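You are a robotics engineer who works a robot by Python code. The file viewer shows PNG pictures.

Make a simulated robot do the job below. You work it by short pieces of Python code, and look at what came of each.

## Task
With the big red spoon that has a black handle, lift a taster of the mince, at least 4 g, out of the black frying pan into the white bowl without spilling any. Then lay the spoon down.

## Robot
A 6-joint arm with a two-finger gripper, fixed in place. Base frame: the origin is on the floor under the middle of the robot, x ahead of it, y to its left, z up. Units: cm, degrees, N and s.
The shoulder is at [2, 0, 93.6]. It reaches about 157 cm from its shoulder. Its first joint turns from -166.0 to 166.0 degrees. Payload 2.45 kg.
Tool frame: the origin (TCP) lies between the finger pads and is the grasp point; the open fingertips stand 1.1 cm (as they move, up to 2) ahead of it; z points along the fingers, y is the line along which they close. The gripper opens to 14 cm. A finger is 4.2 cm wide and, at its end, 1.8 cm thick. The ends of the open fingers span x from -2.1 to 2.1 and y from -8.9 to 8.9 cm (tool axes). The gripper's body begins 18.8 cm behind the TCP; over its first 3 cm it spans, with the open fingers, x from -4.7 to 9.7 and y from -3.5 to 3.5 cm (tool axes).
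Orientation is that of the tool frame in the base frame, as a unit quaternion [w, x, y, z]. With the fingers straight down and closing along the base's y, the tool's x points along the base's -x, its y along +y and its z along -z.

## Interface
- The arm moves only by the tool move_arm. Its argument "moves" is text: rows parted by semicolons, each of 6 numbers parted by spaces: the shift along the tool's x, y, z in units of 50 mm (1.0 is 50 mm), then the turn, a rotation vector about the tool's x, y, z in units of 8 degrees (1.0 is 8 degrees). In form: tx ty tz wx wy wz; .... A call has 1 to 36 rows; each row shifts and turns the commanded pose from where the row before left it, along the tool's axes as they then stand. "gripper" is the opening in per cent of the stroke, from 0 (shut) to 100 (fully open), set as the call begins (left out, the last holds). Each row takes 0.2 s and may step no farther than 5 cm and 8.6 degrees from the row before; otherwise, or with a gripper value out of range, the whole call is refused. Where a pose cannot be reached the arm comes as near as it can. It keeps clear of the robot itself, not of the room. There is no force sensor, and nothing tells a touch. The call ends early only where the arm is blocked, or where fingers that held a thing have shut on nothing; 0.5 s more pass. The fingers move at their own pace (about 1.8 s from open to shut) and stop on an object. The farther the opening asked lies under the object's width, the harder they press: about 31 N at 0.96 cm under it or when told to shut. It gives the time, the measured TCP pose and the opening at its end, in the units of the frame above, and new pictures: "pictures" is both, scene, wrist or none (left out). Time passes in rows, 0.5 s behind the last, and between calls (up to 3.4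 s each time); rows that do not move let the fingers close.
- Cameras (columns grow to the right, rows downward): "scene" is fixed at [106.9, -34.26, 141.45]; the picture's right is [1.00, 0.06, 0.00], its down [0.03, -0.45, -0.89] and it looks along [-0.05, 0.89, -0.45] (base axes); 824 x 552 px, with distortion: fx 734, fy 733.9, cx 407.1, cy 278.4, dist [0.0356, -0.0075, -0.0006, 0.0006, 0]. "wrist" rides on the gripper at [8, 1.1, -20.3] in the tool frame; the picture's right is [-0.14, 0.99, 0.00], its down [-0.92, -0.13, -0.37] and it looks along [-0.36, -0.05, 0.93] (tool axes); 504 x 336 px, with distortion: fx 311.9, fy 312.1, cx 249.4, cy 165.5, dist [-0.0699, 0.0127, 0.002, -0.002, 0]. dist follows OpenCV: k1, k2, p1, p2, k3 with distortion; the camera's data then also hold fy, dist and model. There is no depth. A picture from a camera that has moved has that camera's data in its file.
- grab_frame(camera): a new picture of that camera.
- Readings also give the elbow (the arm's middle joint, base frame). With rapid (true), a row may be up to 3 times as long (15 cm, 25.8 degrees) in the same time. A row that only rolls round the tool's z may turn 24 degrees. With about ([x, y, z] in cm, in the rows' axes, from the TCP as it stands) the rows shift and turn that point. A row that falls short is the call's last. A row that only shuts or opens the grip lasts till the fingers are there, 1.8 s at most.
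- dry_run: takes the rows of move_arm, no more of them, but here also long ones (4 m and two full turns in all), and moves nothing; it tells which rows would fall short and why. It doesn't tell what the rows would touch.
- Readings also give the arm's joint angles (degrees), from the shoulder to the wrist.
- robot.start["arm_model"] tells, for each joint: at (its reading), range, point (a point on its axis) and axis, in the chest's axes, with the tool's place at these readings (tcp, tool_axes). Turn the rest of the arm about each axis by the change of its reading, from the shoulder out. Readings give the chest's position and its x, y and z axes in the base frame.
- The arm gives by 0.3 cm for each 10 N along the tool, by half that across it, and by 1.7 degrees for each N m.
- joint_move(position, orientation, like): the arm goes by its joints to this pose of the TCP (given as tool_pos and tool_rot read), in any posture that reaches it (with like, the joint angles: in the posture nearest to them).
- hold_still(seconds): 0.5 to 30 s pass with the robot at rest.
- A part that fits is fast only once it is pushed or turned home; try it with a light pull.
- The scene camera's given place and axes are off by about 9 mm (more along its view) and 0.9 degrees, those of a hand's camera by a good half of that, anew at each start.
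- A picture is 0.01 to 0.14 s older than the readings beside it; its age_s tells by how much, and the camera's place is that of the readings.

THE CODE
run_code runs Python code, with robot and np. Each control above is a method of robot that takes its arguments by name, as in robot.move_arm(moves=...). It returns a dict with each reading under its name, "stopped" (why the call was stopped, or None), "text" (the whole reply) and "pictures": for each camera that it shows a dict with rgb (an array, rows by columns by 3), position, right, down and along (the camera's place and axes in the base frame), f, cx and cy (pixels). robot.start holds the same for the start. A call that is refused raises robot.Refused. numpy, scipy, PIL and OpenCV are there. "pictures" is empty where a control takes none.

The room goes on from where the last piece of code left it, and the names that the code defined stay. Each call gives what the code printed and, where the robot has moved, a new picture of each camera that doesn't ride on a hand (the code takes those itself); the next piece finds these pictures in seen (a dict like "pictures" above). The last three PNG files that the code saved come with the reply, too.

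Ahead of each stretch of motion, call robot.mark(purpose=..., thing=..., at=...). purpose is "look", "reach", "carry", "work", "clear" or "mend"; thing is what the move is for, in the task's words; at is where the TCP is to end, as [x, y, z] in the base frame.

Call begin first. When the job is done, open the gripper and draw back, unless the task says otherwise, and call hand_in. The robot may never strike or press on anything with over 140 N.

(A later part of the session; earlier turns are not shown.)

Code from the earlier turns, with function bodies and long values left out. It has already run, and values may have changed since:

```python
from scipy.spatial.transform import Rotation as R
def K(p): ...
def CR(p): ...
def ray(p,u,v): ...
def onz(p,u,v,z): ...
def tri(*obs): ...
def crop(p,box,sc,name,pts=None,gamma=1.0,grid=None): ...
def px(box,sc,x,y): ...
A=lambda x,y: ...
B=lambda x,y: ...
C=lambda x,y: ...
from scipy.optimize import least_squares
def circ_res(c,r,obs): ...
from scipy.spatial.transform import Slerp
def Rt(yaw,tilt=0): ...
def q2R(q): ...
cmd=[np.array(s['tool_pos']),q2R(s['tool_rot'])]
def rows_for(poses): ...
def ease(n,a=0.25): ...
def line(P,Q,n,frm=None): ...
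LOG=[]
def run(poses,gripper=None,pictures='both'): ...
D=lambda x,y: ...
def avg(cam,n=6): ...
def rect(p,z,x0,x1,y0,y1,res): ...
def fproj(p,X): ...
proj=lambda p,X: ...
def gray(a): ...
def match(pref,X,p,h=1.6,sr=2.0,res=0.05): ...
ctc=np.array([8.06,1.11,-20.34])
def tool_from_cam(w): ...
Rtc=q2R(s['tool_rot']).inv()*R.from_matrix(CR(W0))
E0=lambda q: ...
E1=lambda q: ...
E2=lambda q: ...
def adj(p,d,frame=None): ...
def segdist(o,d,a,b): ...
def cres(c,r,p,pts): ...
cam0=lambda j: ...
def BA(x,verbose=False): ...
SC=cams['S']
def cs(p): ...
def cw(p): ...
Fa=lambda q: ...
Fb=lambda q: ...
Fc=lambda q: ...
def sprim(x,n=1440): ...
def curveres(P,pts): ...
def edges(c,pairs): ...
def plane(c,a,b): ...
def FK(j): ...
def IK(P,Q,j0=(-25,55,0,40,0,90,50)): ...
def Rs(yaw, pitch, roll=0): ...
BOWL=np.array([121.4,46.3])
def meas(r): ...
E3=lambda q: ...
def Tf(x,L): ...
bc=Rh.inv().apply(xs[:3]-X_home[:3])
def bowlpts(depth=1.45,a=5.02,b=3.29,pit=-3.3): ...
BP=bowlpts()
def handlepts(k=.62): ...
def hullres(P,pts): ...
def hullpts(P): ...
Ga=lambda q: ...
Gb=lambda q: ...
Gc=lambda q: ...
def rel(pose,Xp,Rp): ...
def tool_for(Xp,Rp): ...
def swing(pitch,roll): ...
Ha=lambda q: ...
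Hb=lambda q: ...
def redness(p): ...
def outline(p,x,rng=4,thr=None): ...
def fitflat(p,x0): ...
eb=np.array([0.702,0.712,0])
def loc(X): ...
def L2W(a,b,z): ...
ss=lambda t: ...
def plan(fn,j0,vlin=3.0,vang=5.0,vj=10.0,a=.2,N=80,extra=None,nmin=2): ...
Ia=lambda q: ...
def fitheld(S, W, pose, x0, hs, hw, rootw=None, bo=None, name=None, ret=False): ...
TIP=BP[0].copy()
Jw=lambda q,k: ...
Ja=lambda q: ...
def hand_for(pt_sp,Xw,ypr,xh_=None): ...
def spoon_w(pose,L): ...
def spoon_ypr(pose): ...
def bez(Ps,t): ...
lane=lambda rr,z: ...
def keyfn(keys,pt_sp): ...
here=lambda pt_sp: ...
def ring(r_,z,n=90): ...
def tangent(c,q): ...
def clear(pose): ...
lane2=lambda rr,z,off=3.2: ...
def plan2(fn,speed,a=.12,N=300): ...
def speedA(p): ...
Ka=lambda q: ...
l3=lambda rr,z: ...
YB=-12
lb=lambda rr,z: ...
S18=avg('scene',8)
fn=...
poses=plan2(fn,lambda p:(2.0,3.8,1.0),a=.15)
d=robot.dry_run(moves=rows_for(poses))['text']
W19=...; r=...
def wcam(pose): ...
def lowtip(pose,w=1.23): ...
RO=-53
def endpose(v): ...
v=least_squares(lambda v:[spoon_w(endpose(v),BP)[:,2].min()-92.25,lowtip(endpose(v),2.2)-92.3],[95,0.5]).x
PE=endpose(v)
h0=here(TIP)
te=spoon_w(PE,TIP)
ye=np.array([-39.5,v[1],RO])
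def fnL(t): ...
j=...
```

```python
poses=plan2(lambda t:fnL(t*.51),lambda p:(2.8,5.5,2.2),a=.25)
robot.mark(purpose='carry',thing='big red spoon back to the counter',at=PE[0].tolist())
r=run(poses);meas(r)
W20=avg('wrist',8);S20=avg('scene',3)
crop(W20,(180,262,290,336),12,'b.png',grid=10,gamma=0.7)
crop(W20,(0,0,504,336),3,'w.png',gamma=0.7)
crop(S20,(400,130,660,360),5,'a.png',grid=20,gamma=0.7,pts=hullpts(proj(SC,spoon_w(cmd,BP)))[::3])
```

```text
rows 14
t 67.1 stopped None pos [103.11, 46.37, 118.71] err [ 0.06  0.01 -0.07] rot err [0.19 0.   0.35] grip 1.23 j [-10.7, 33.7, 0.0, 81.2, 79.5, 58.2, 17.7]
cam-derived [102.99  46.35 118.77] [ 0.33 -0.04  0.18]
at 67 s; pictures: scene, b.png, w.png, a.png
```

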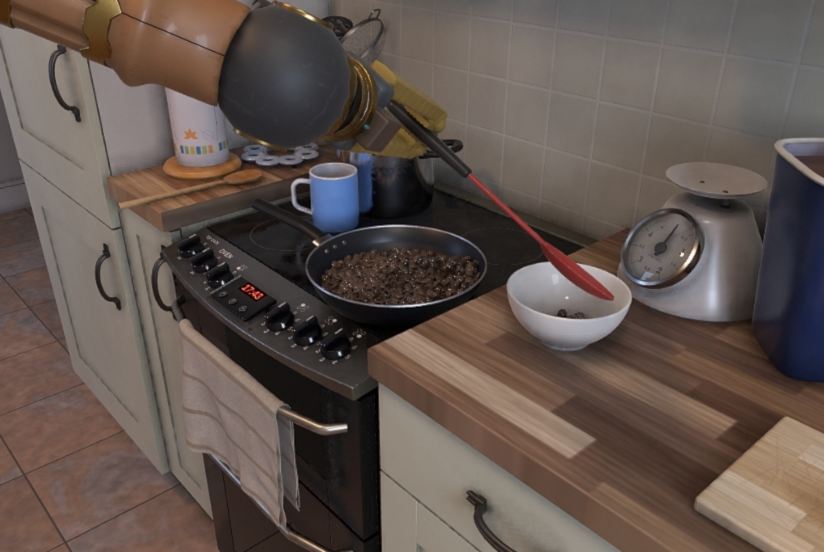

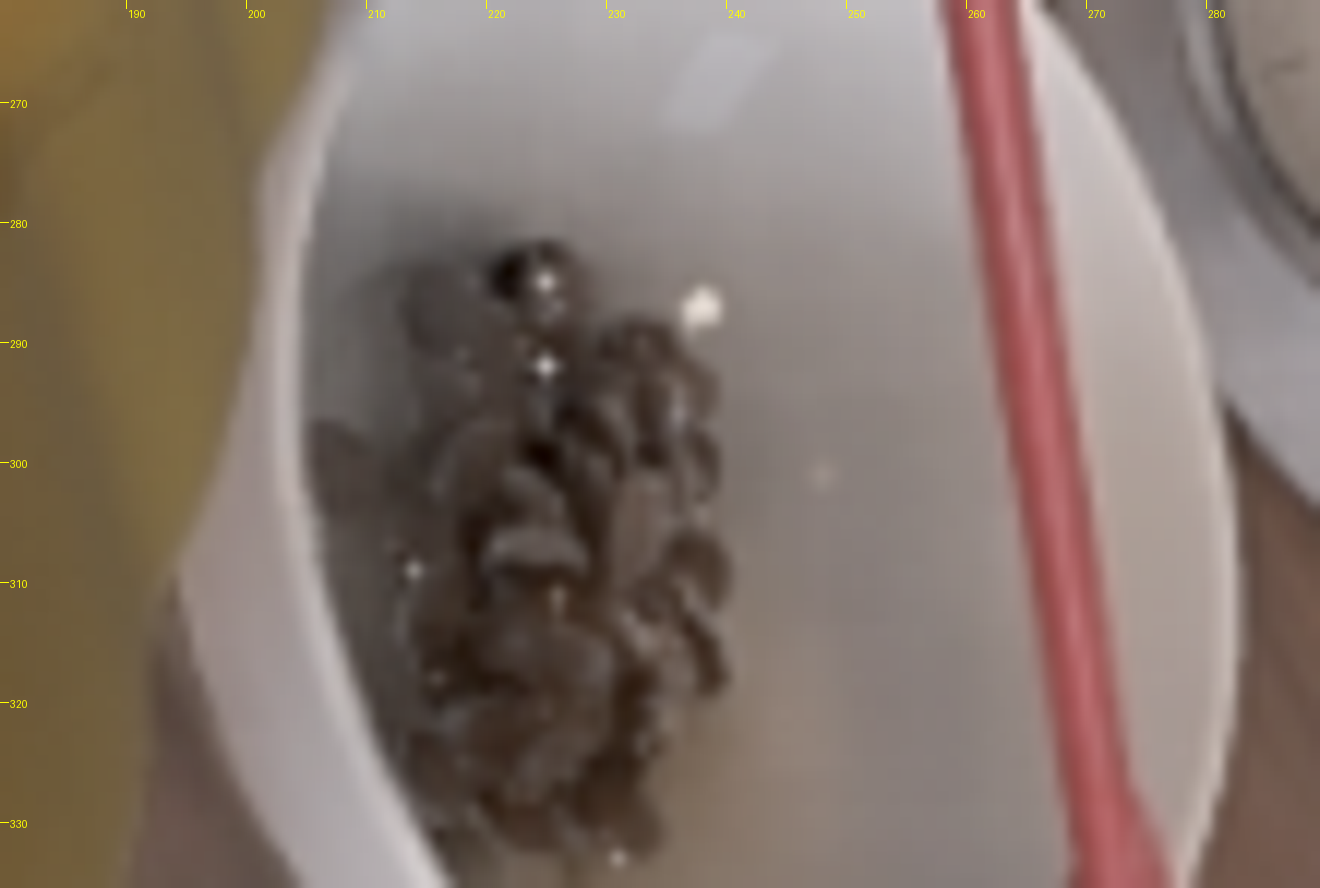

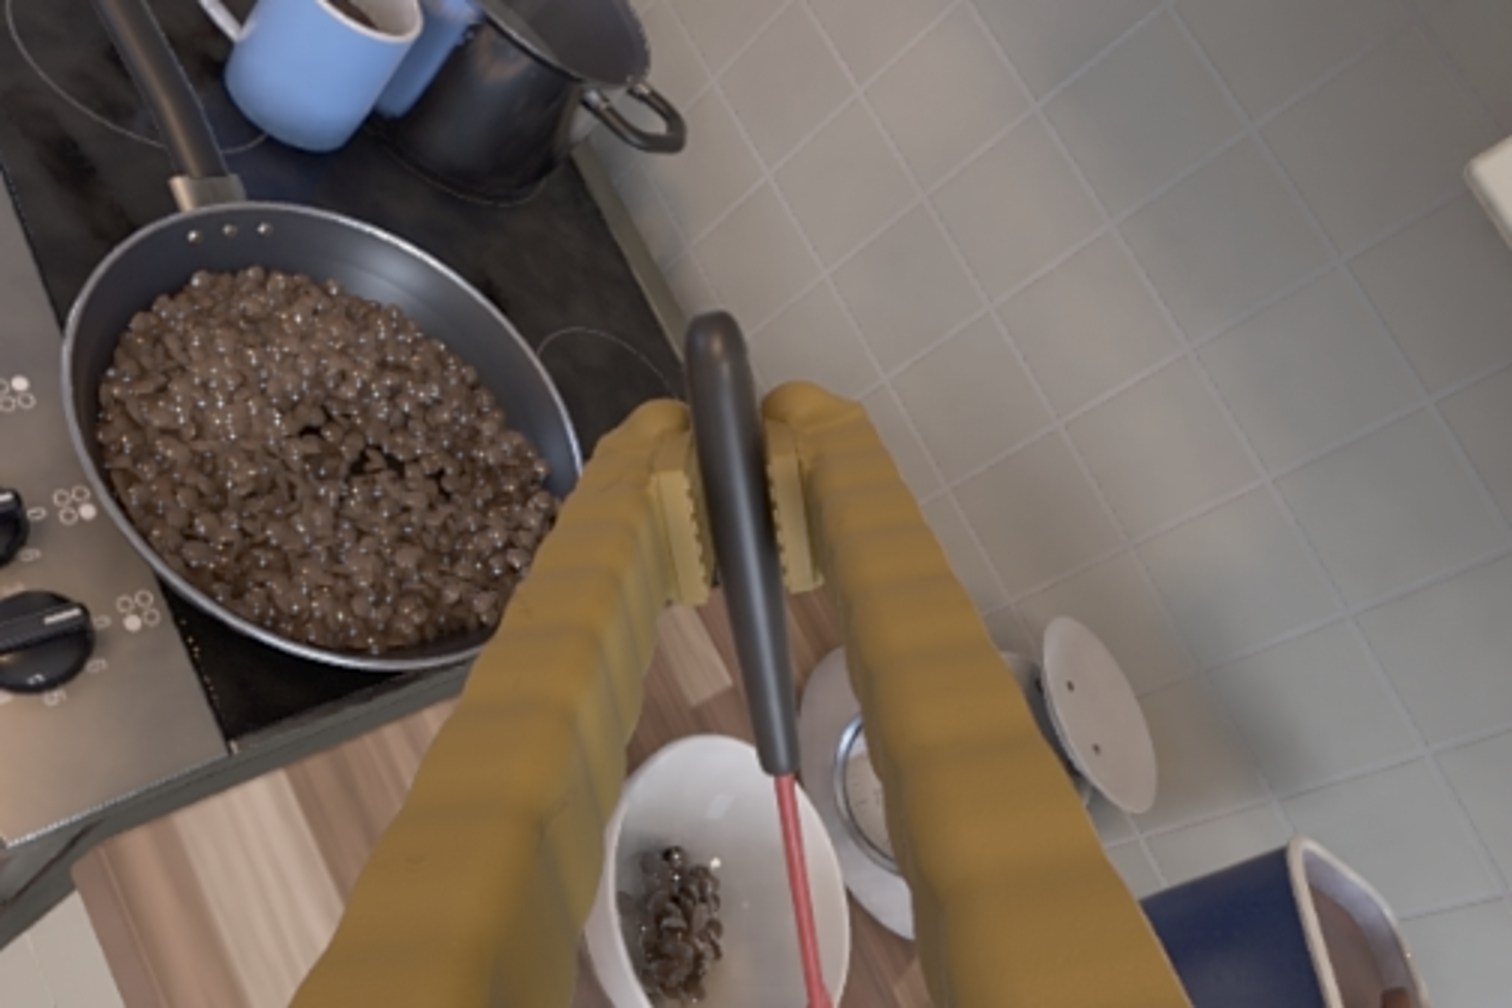

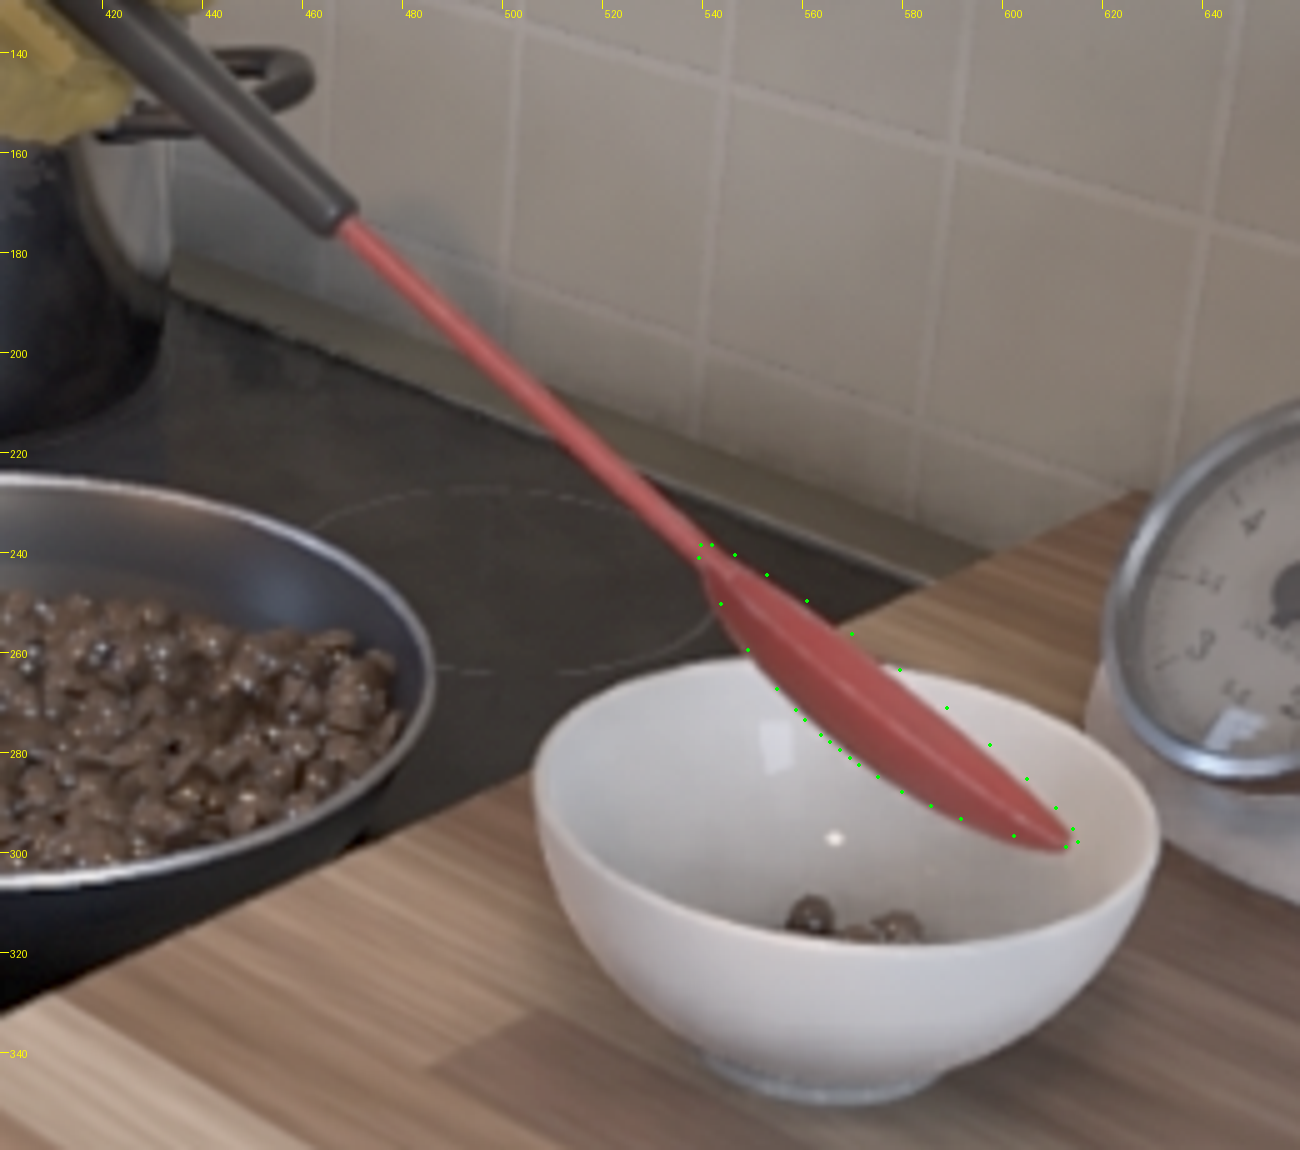

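```python
poses=plan2(lambda t:fnL(.51+t*.49),lambda p:(np.interp(p[0][2],[96,102],[1.3,2.8]),5.5,2.4),a=.25)
robot.mark(purpose='carry',thing='big red spoon back to the counter',at=PE[0].tolist())
r=run(poses);m=meas(r);print(lowtip(m))
W21=avg('wrist',3);S21=avg('scene',3)
crop(W21,(0,0,504,336),3,'w.png',gamma=0.7)
crop(S21,(400,290,720,500),5,'a.png',grid=20,gamma=0.7,pts=hullpts(proj(SC,spoon_w(cmd,BP)))[::3])
```

```text
rows 16
t 70.7 stopped None pos [108.64, 39.98, 95.2] err [ 0.11  0.03 -0.09] rot err [-0.19  0.16 -0.19] grip 1.23 j [-15.7, 39.2, 0.0, 80.6, 32.2, 34.2, 33.7]
cam-derived [108.53  39.98  95.16] [ 0.02  0.24 -0.3 ]
92.46340437266879
at 71 s; pictures: scene, w.png, a.png
```

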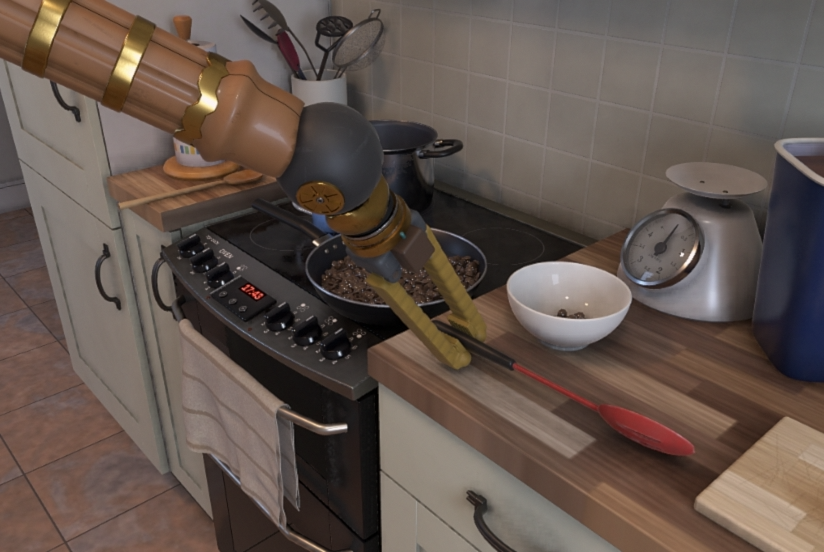

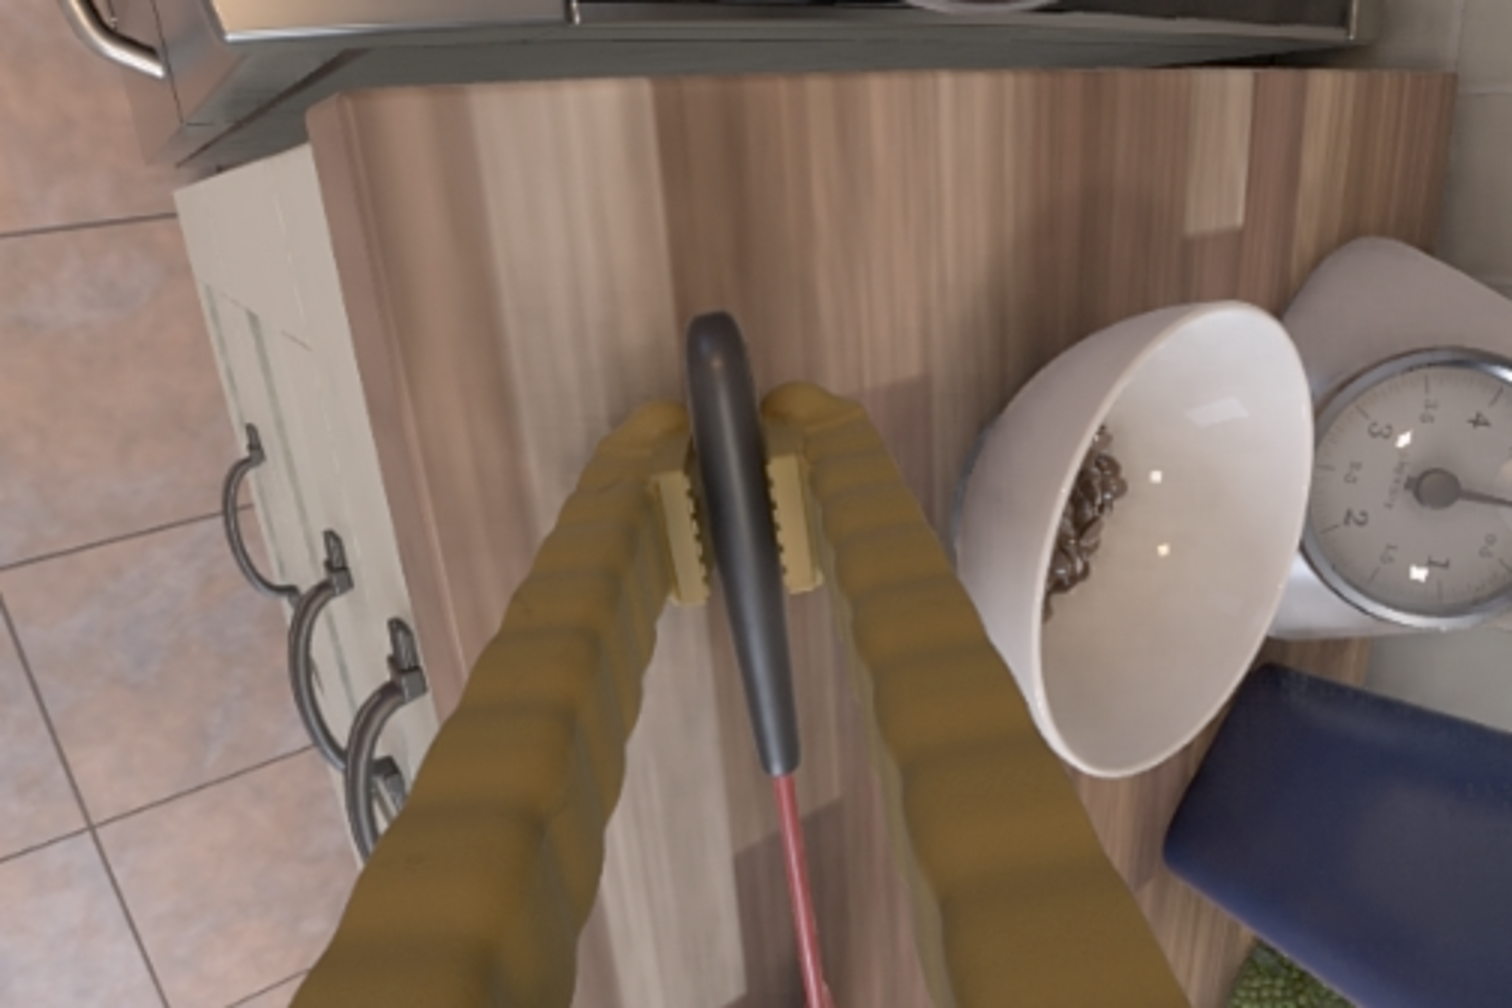

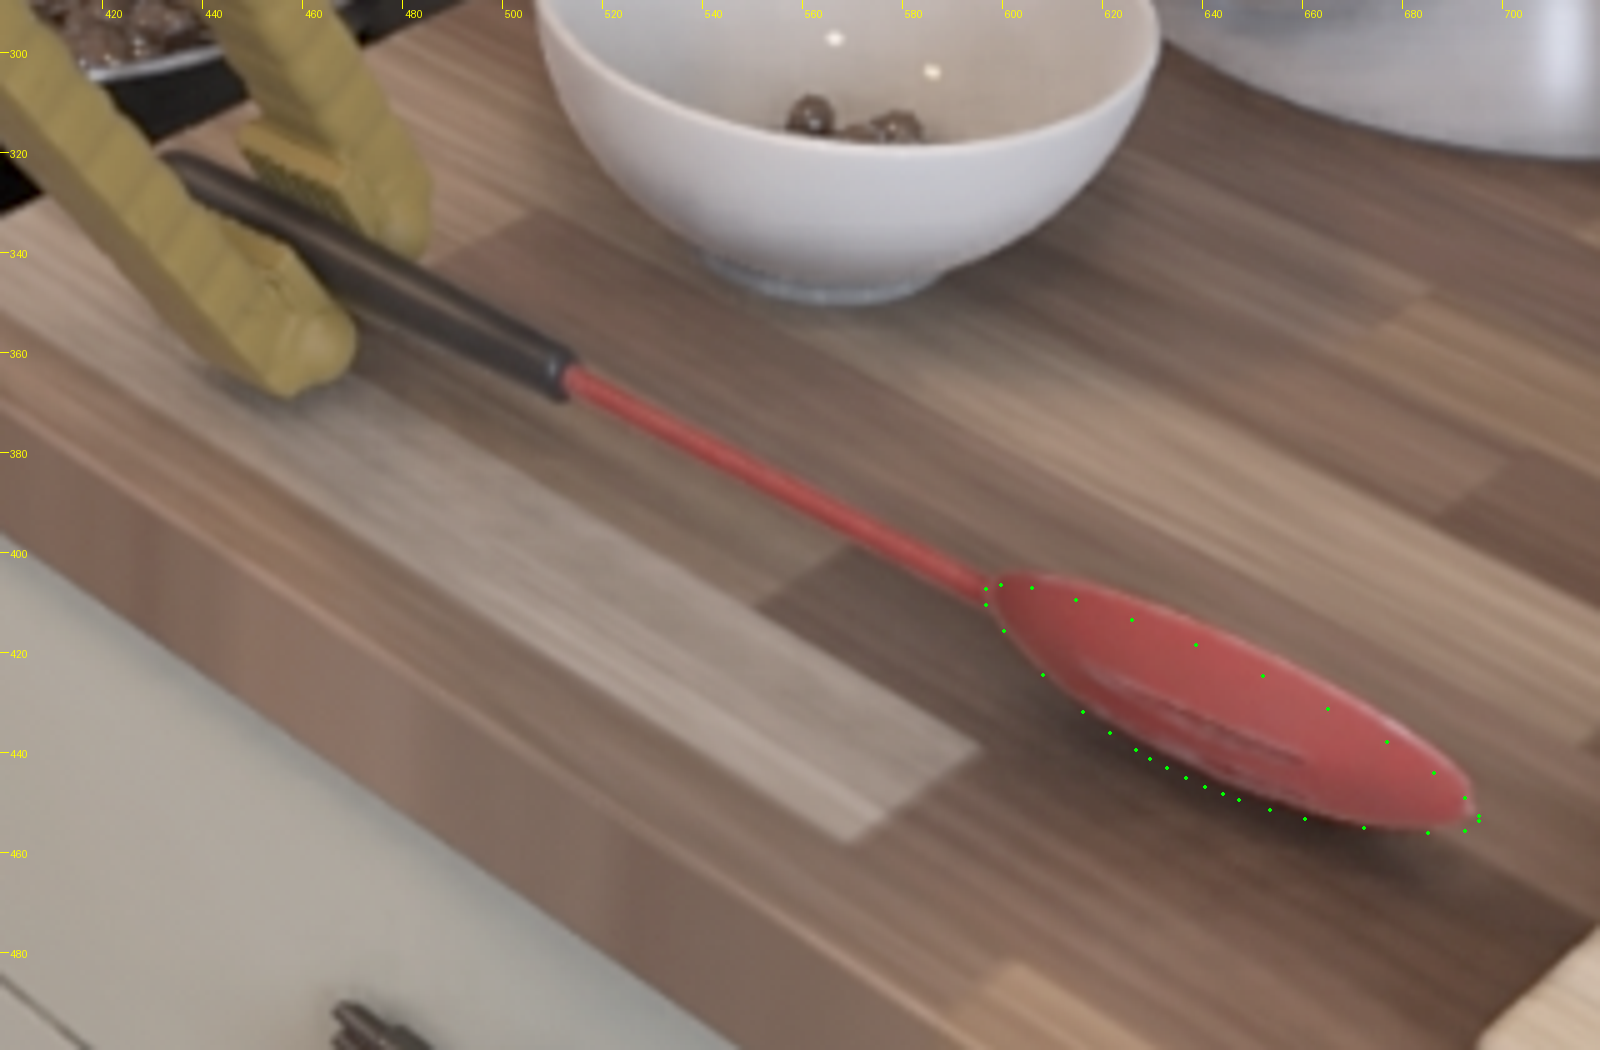

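```python
robot.mark(purpose='clear',thing='big red spoon with a black handle',at=cmd[0].tolist())
r=run([(cmd[0].copy(),cmd[1])],gripper=14.5);m=meas(r)
W22=avg('wrist',2);S22=avg('scene',2)
crop(W22,(130,40,380,336),4,'w.png',gamma=0.7)
crop(S22,(400,290,720,500),5,'a.png',grid=20,gamma=0.7)
```

```text
t 71.7 stopped None pos [108.59, 40.0, 95.24] err [ 0.06  0.05 -0.05] rot err [-0.19  0.16 -0.19] grip 1.89 j [-15.7, 39.2, 0.0, 80.7, 32.2, 34.2, 33.8]
cam-derived [108.47  39.98  95.2 ] [ 0.02  0.27 -0.21]
at 72 s; pictures: scene, w.png, a.png
```

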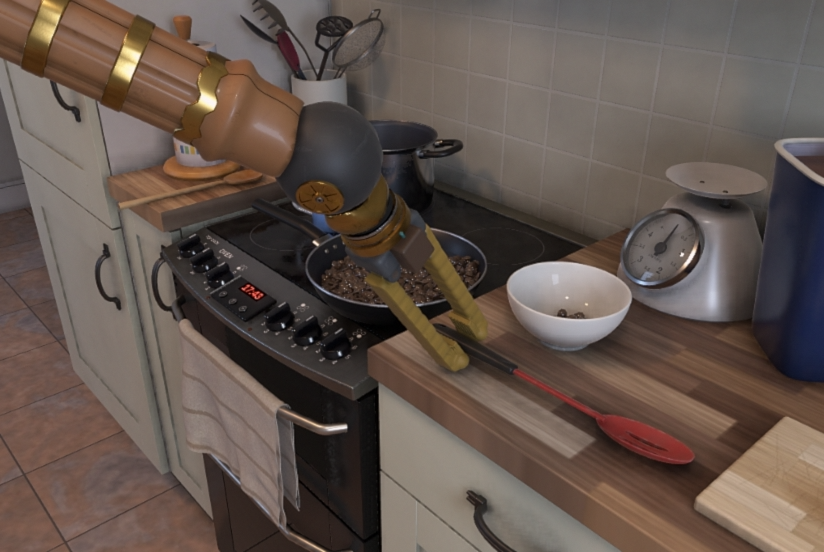

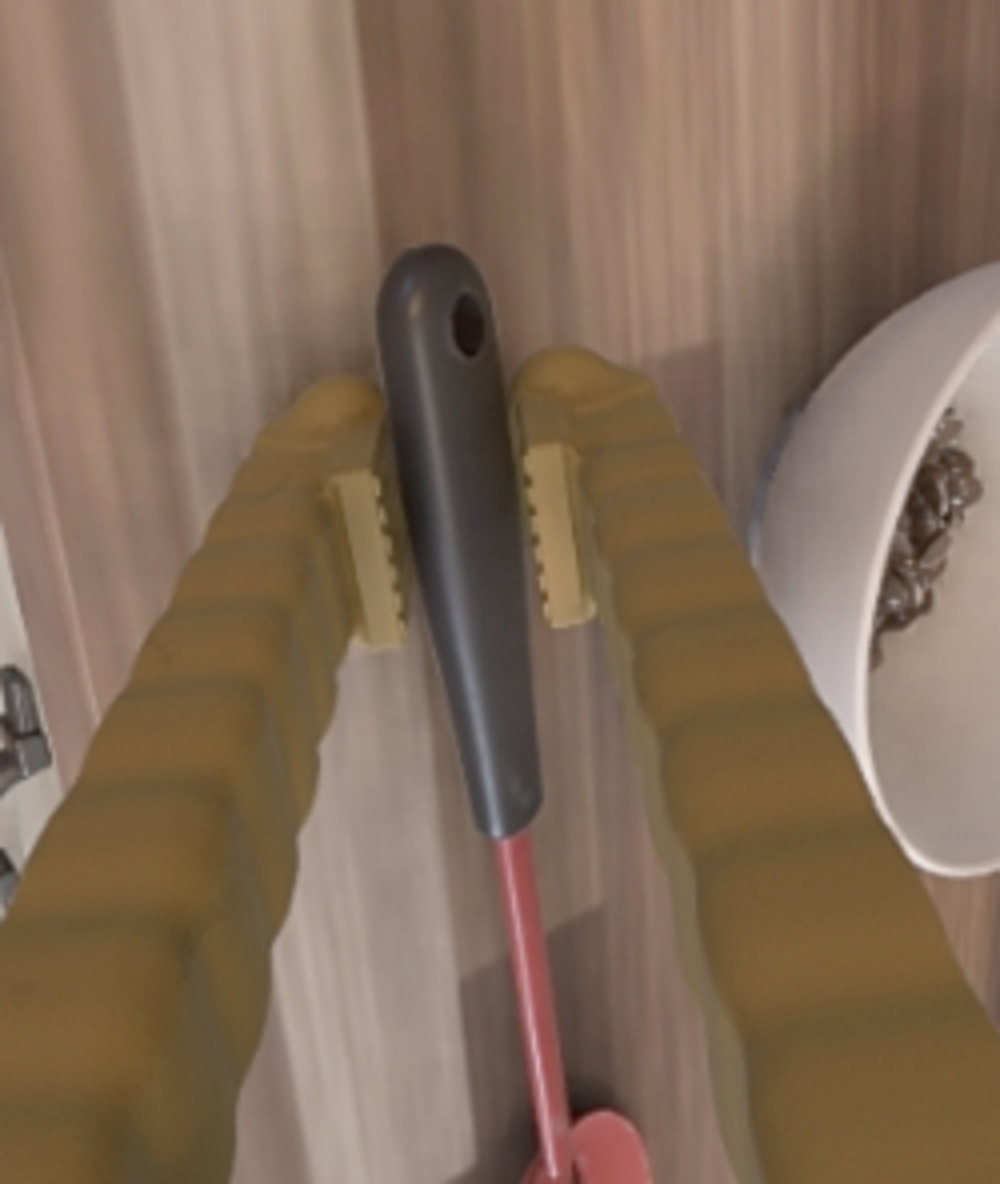

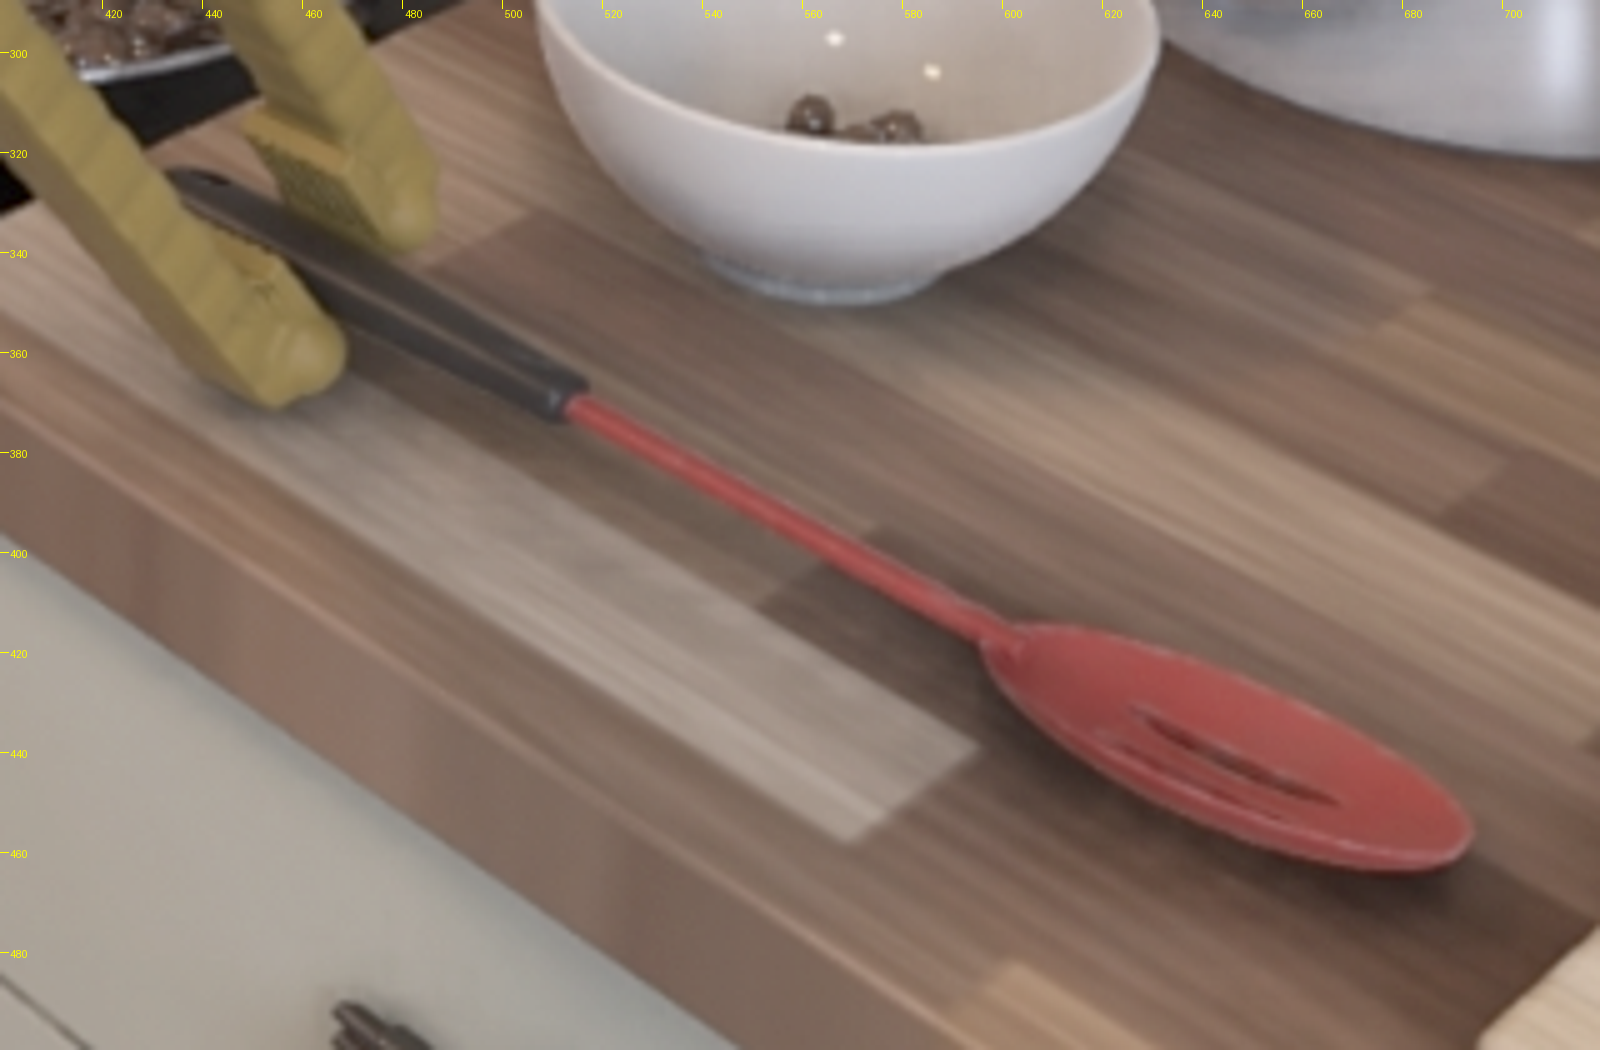

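```python
p0=cmd[0].copy()
poses=[(p0+[0,0,dz]-eb*db,Rs(-41.3,-0.9,ro)) for dz,db,ro in((0.15,0,32),(0.2,0.05,28),(0.1,0.1,24),(0.0,0.1,22))]
r=run(poses,gripper=25);m=meas(r)
W23=avg('wrist',2);S23=avg('scene',2)
crop(W23,(130,40,380,336),4,'w.png',gamma=0.7)
crop(S23,(400,290,720,500),5,'a.png',grid=20,gamma=0.7)
```

```text
t 72.9 stopped None pos [108.41, 39.74, 95.35] err [-0.05 -0.14  0.06] rot err [0.04 0.16 0.06] grip 3.5 j [-17.5, 42.2, 0.0, 71.0, 14.2, 48.3, 50.9]
cam-derived [108.33  39.75  95.32] [0.05 0.18 0.02]
at 73 s; pictures: scene, w.png, a.png
```

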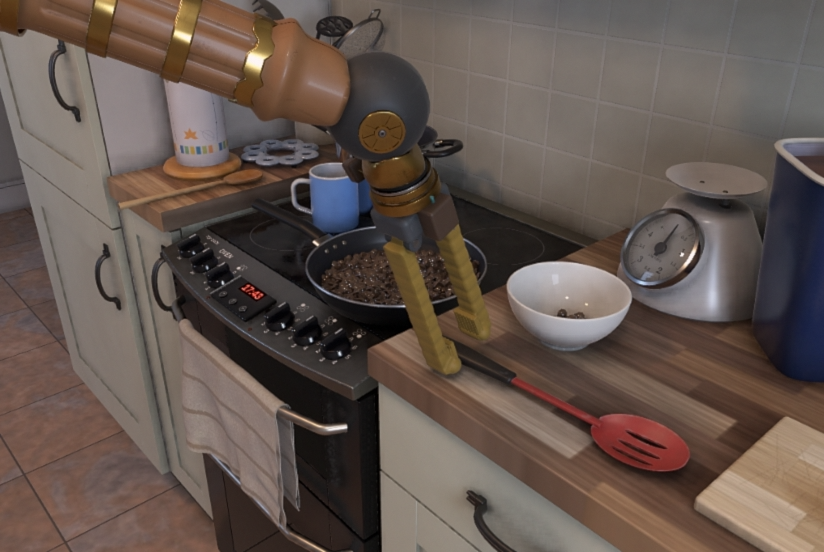

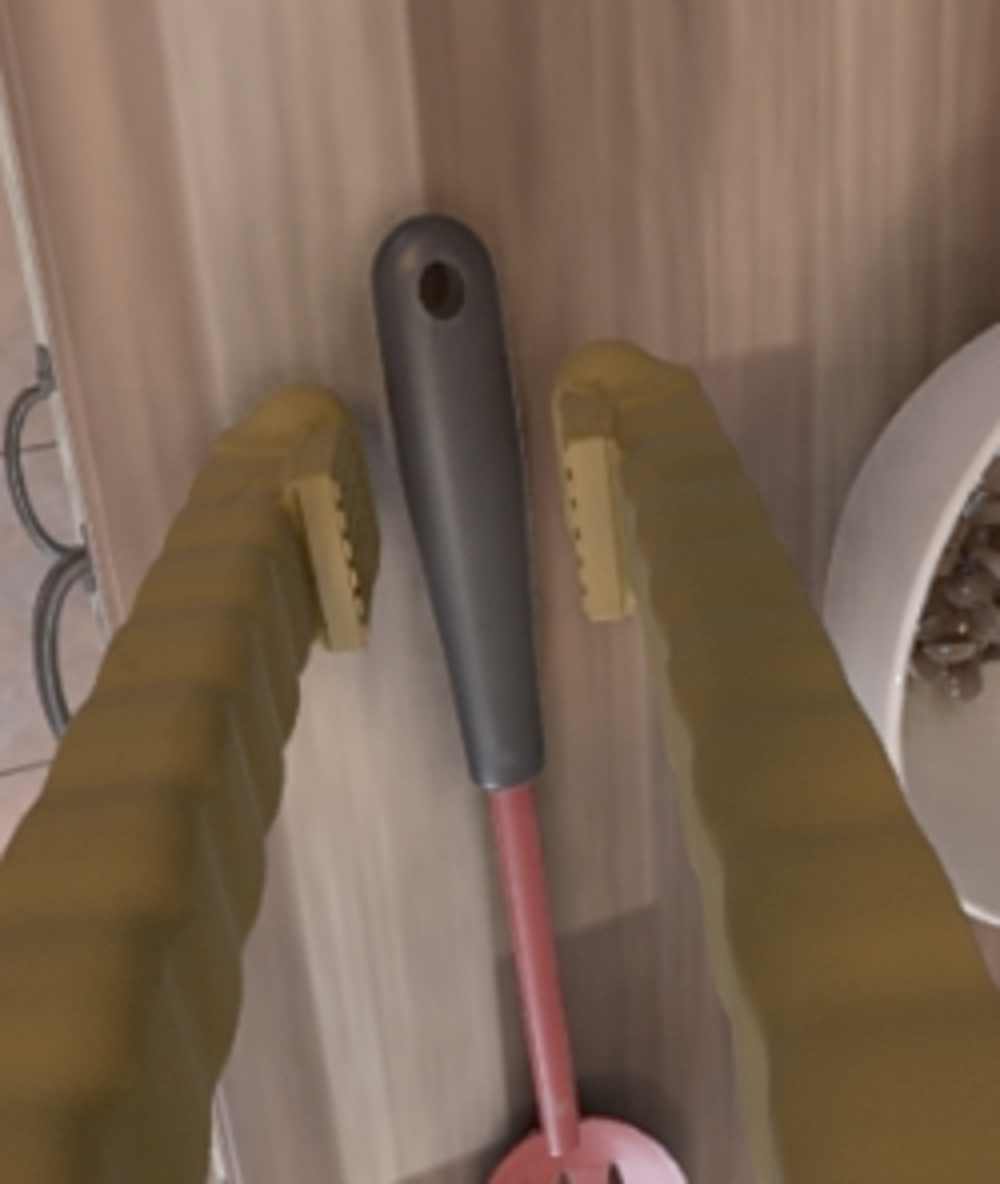

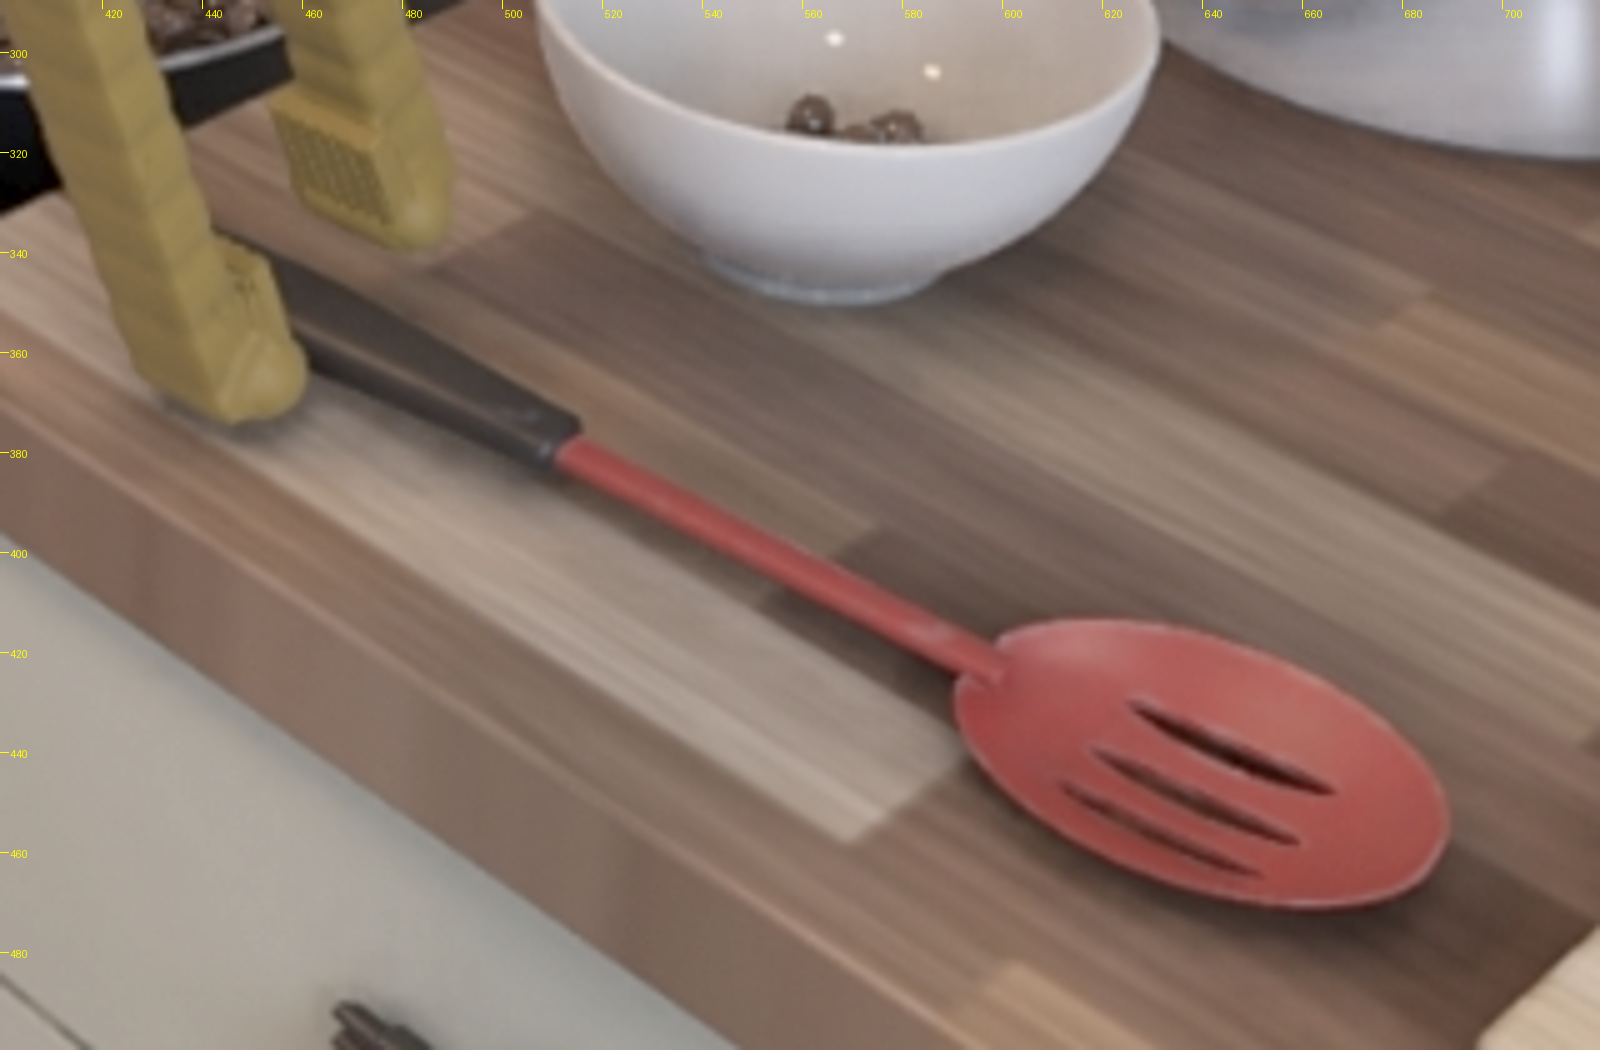

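```python
PF=np.array([102,42.5,114.]);p0=cmd[0].copy();sl=Slerp([0,1],R.concatenate([cmd[1],Rs(-41.3,0,0)]))
poses=[(bez([p0,p0+[-1,-1,9],PF],t),sl(min(1,t))) for t in ease(9,.25)]
robot.mark(purpose='clear',thing='big red spoon with a black handle',at=PF.tolist())
r=run(poses,gripper=42);m=meas(r)
W24=avg('wrist',8);S24=avg('scene',4)
crop(W24,(0,0,504,336),3,'w.png',gamma=0.6)
u,v=np.round(proj(cw(W24),[*BOWL,94])[0]).astype(int)
crop(W24,(u-40,v-40,u+40,v+40),12,'b.png',gamma=0.6)
print(fitflat(S24,np.array([105.6,43.5,92.8,-43.5,-1.6,6])))
```

```text
t 75.1 stopped None pos [102.0, 42.29, 114.01] err [ 0.   -0.21  0.01] rot err [-0.21  0.08 -0.08] grip 5.87 j [-22.9, 46.1, 0.0, 41.3, 0.1, 92.5, 64.2]
cam-derived [101.92  42.29 113.97] [-0.12  0.14  0.03]
(array([0.27, 0.51, 9.55]), np.float64(0.7716294494437911))
at 75 s; pictures: scene, w.png, b.png
```

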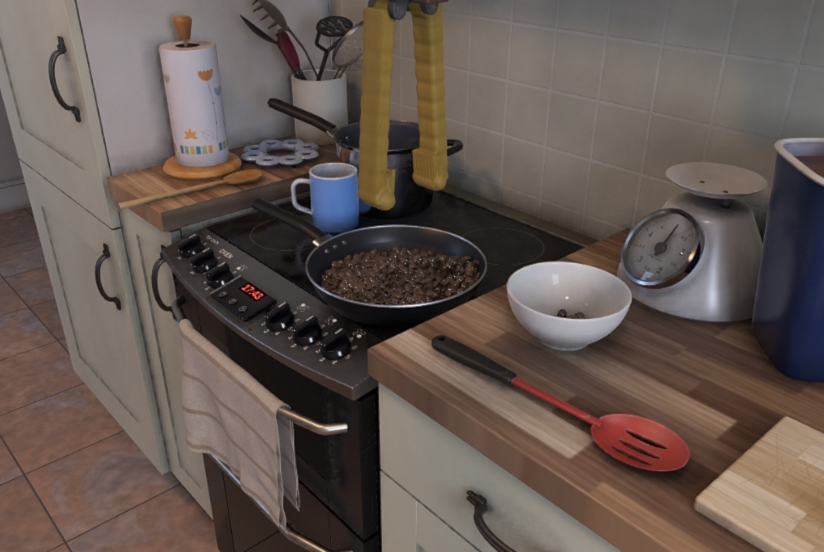

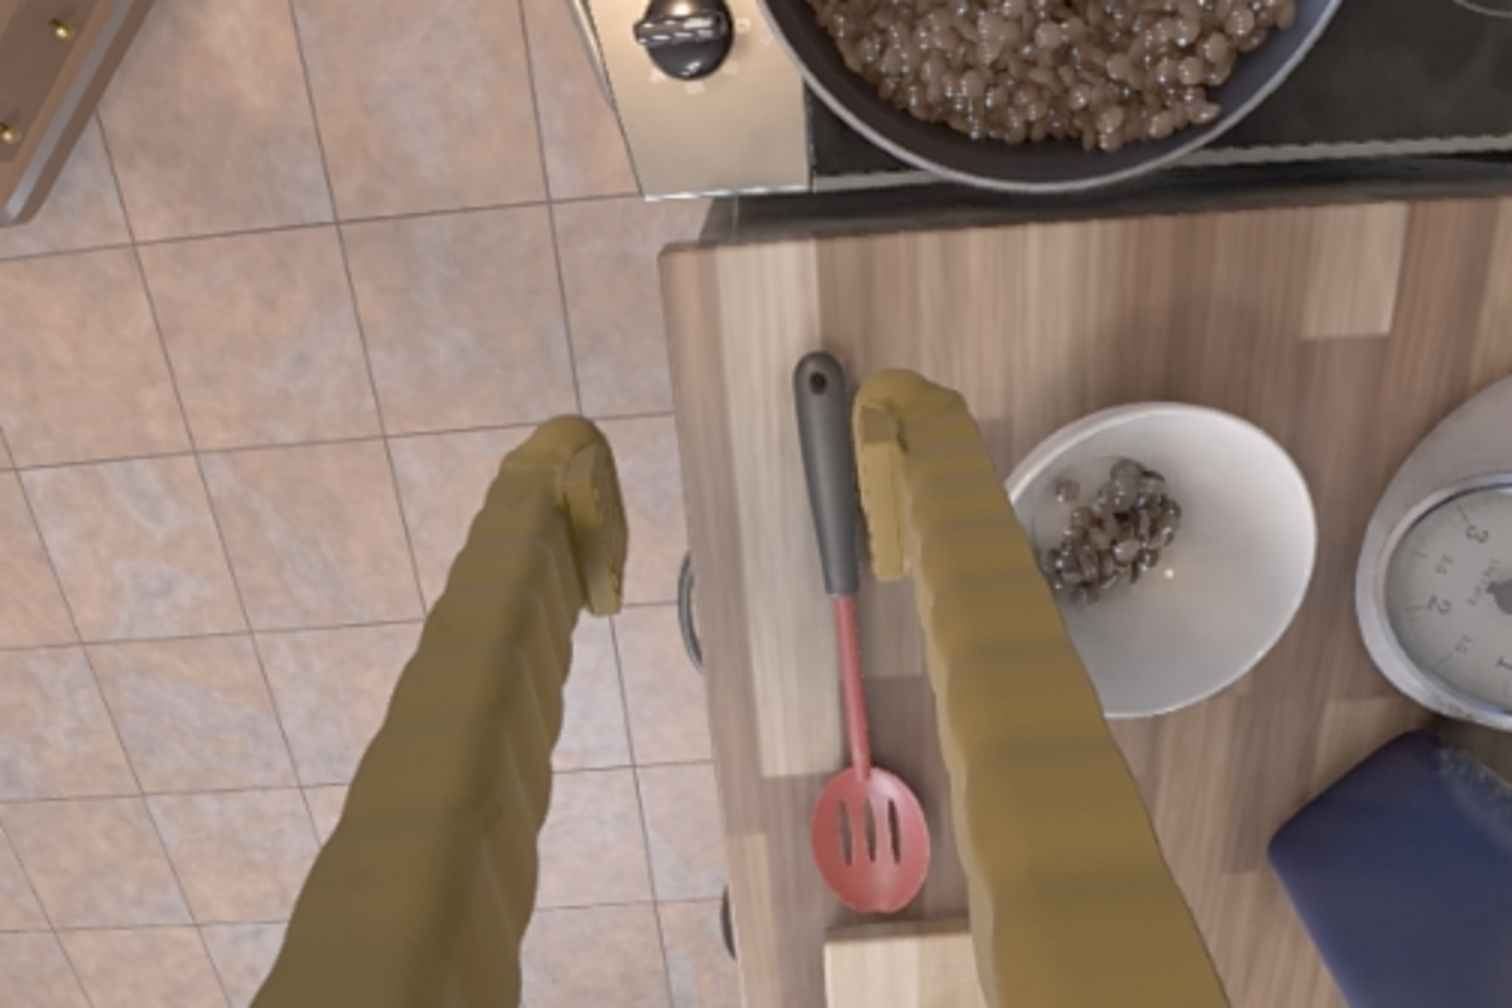

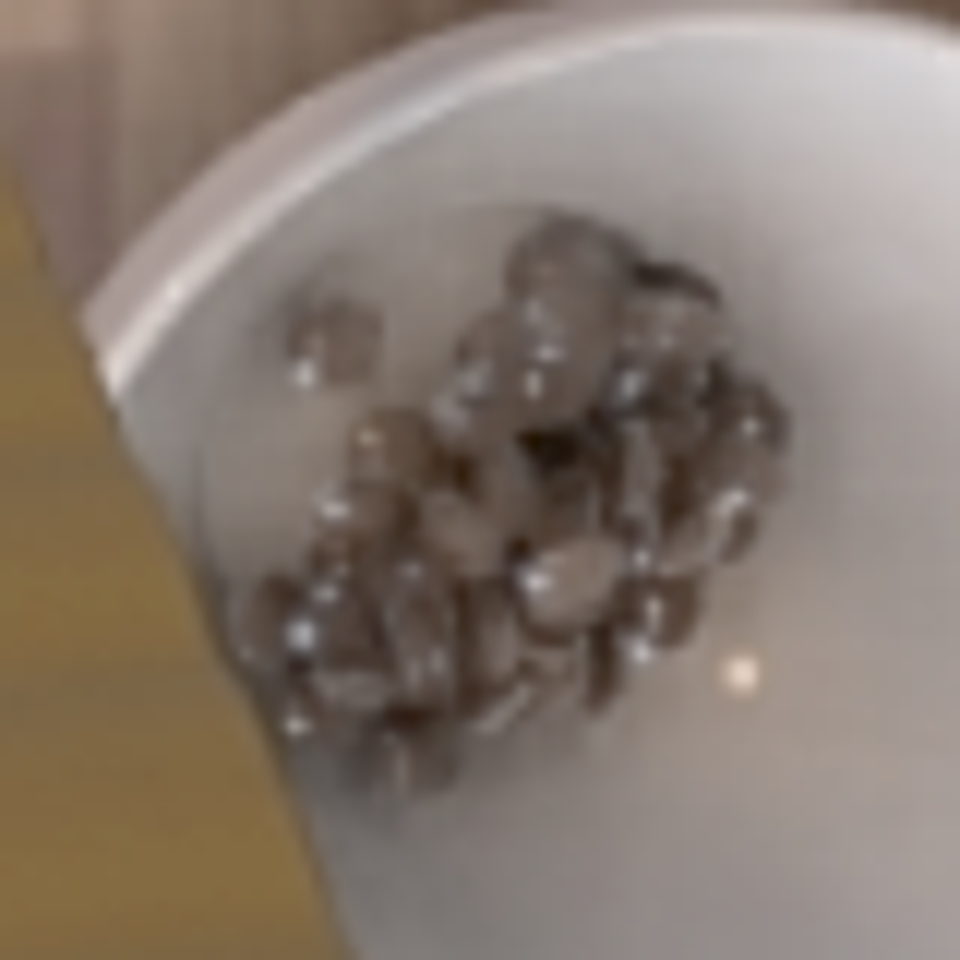

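Request:
hand_in()

```text
Handed in.
```

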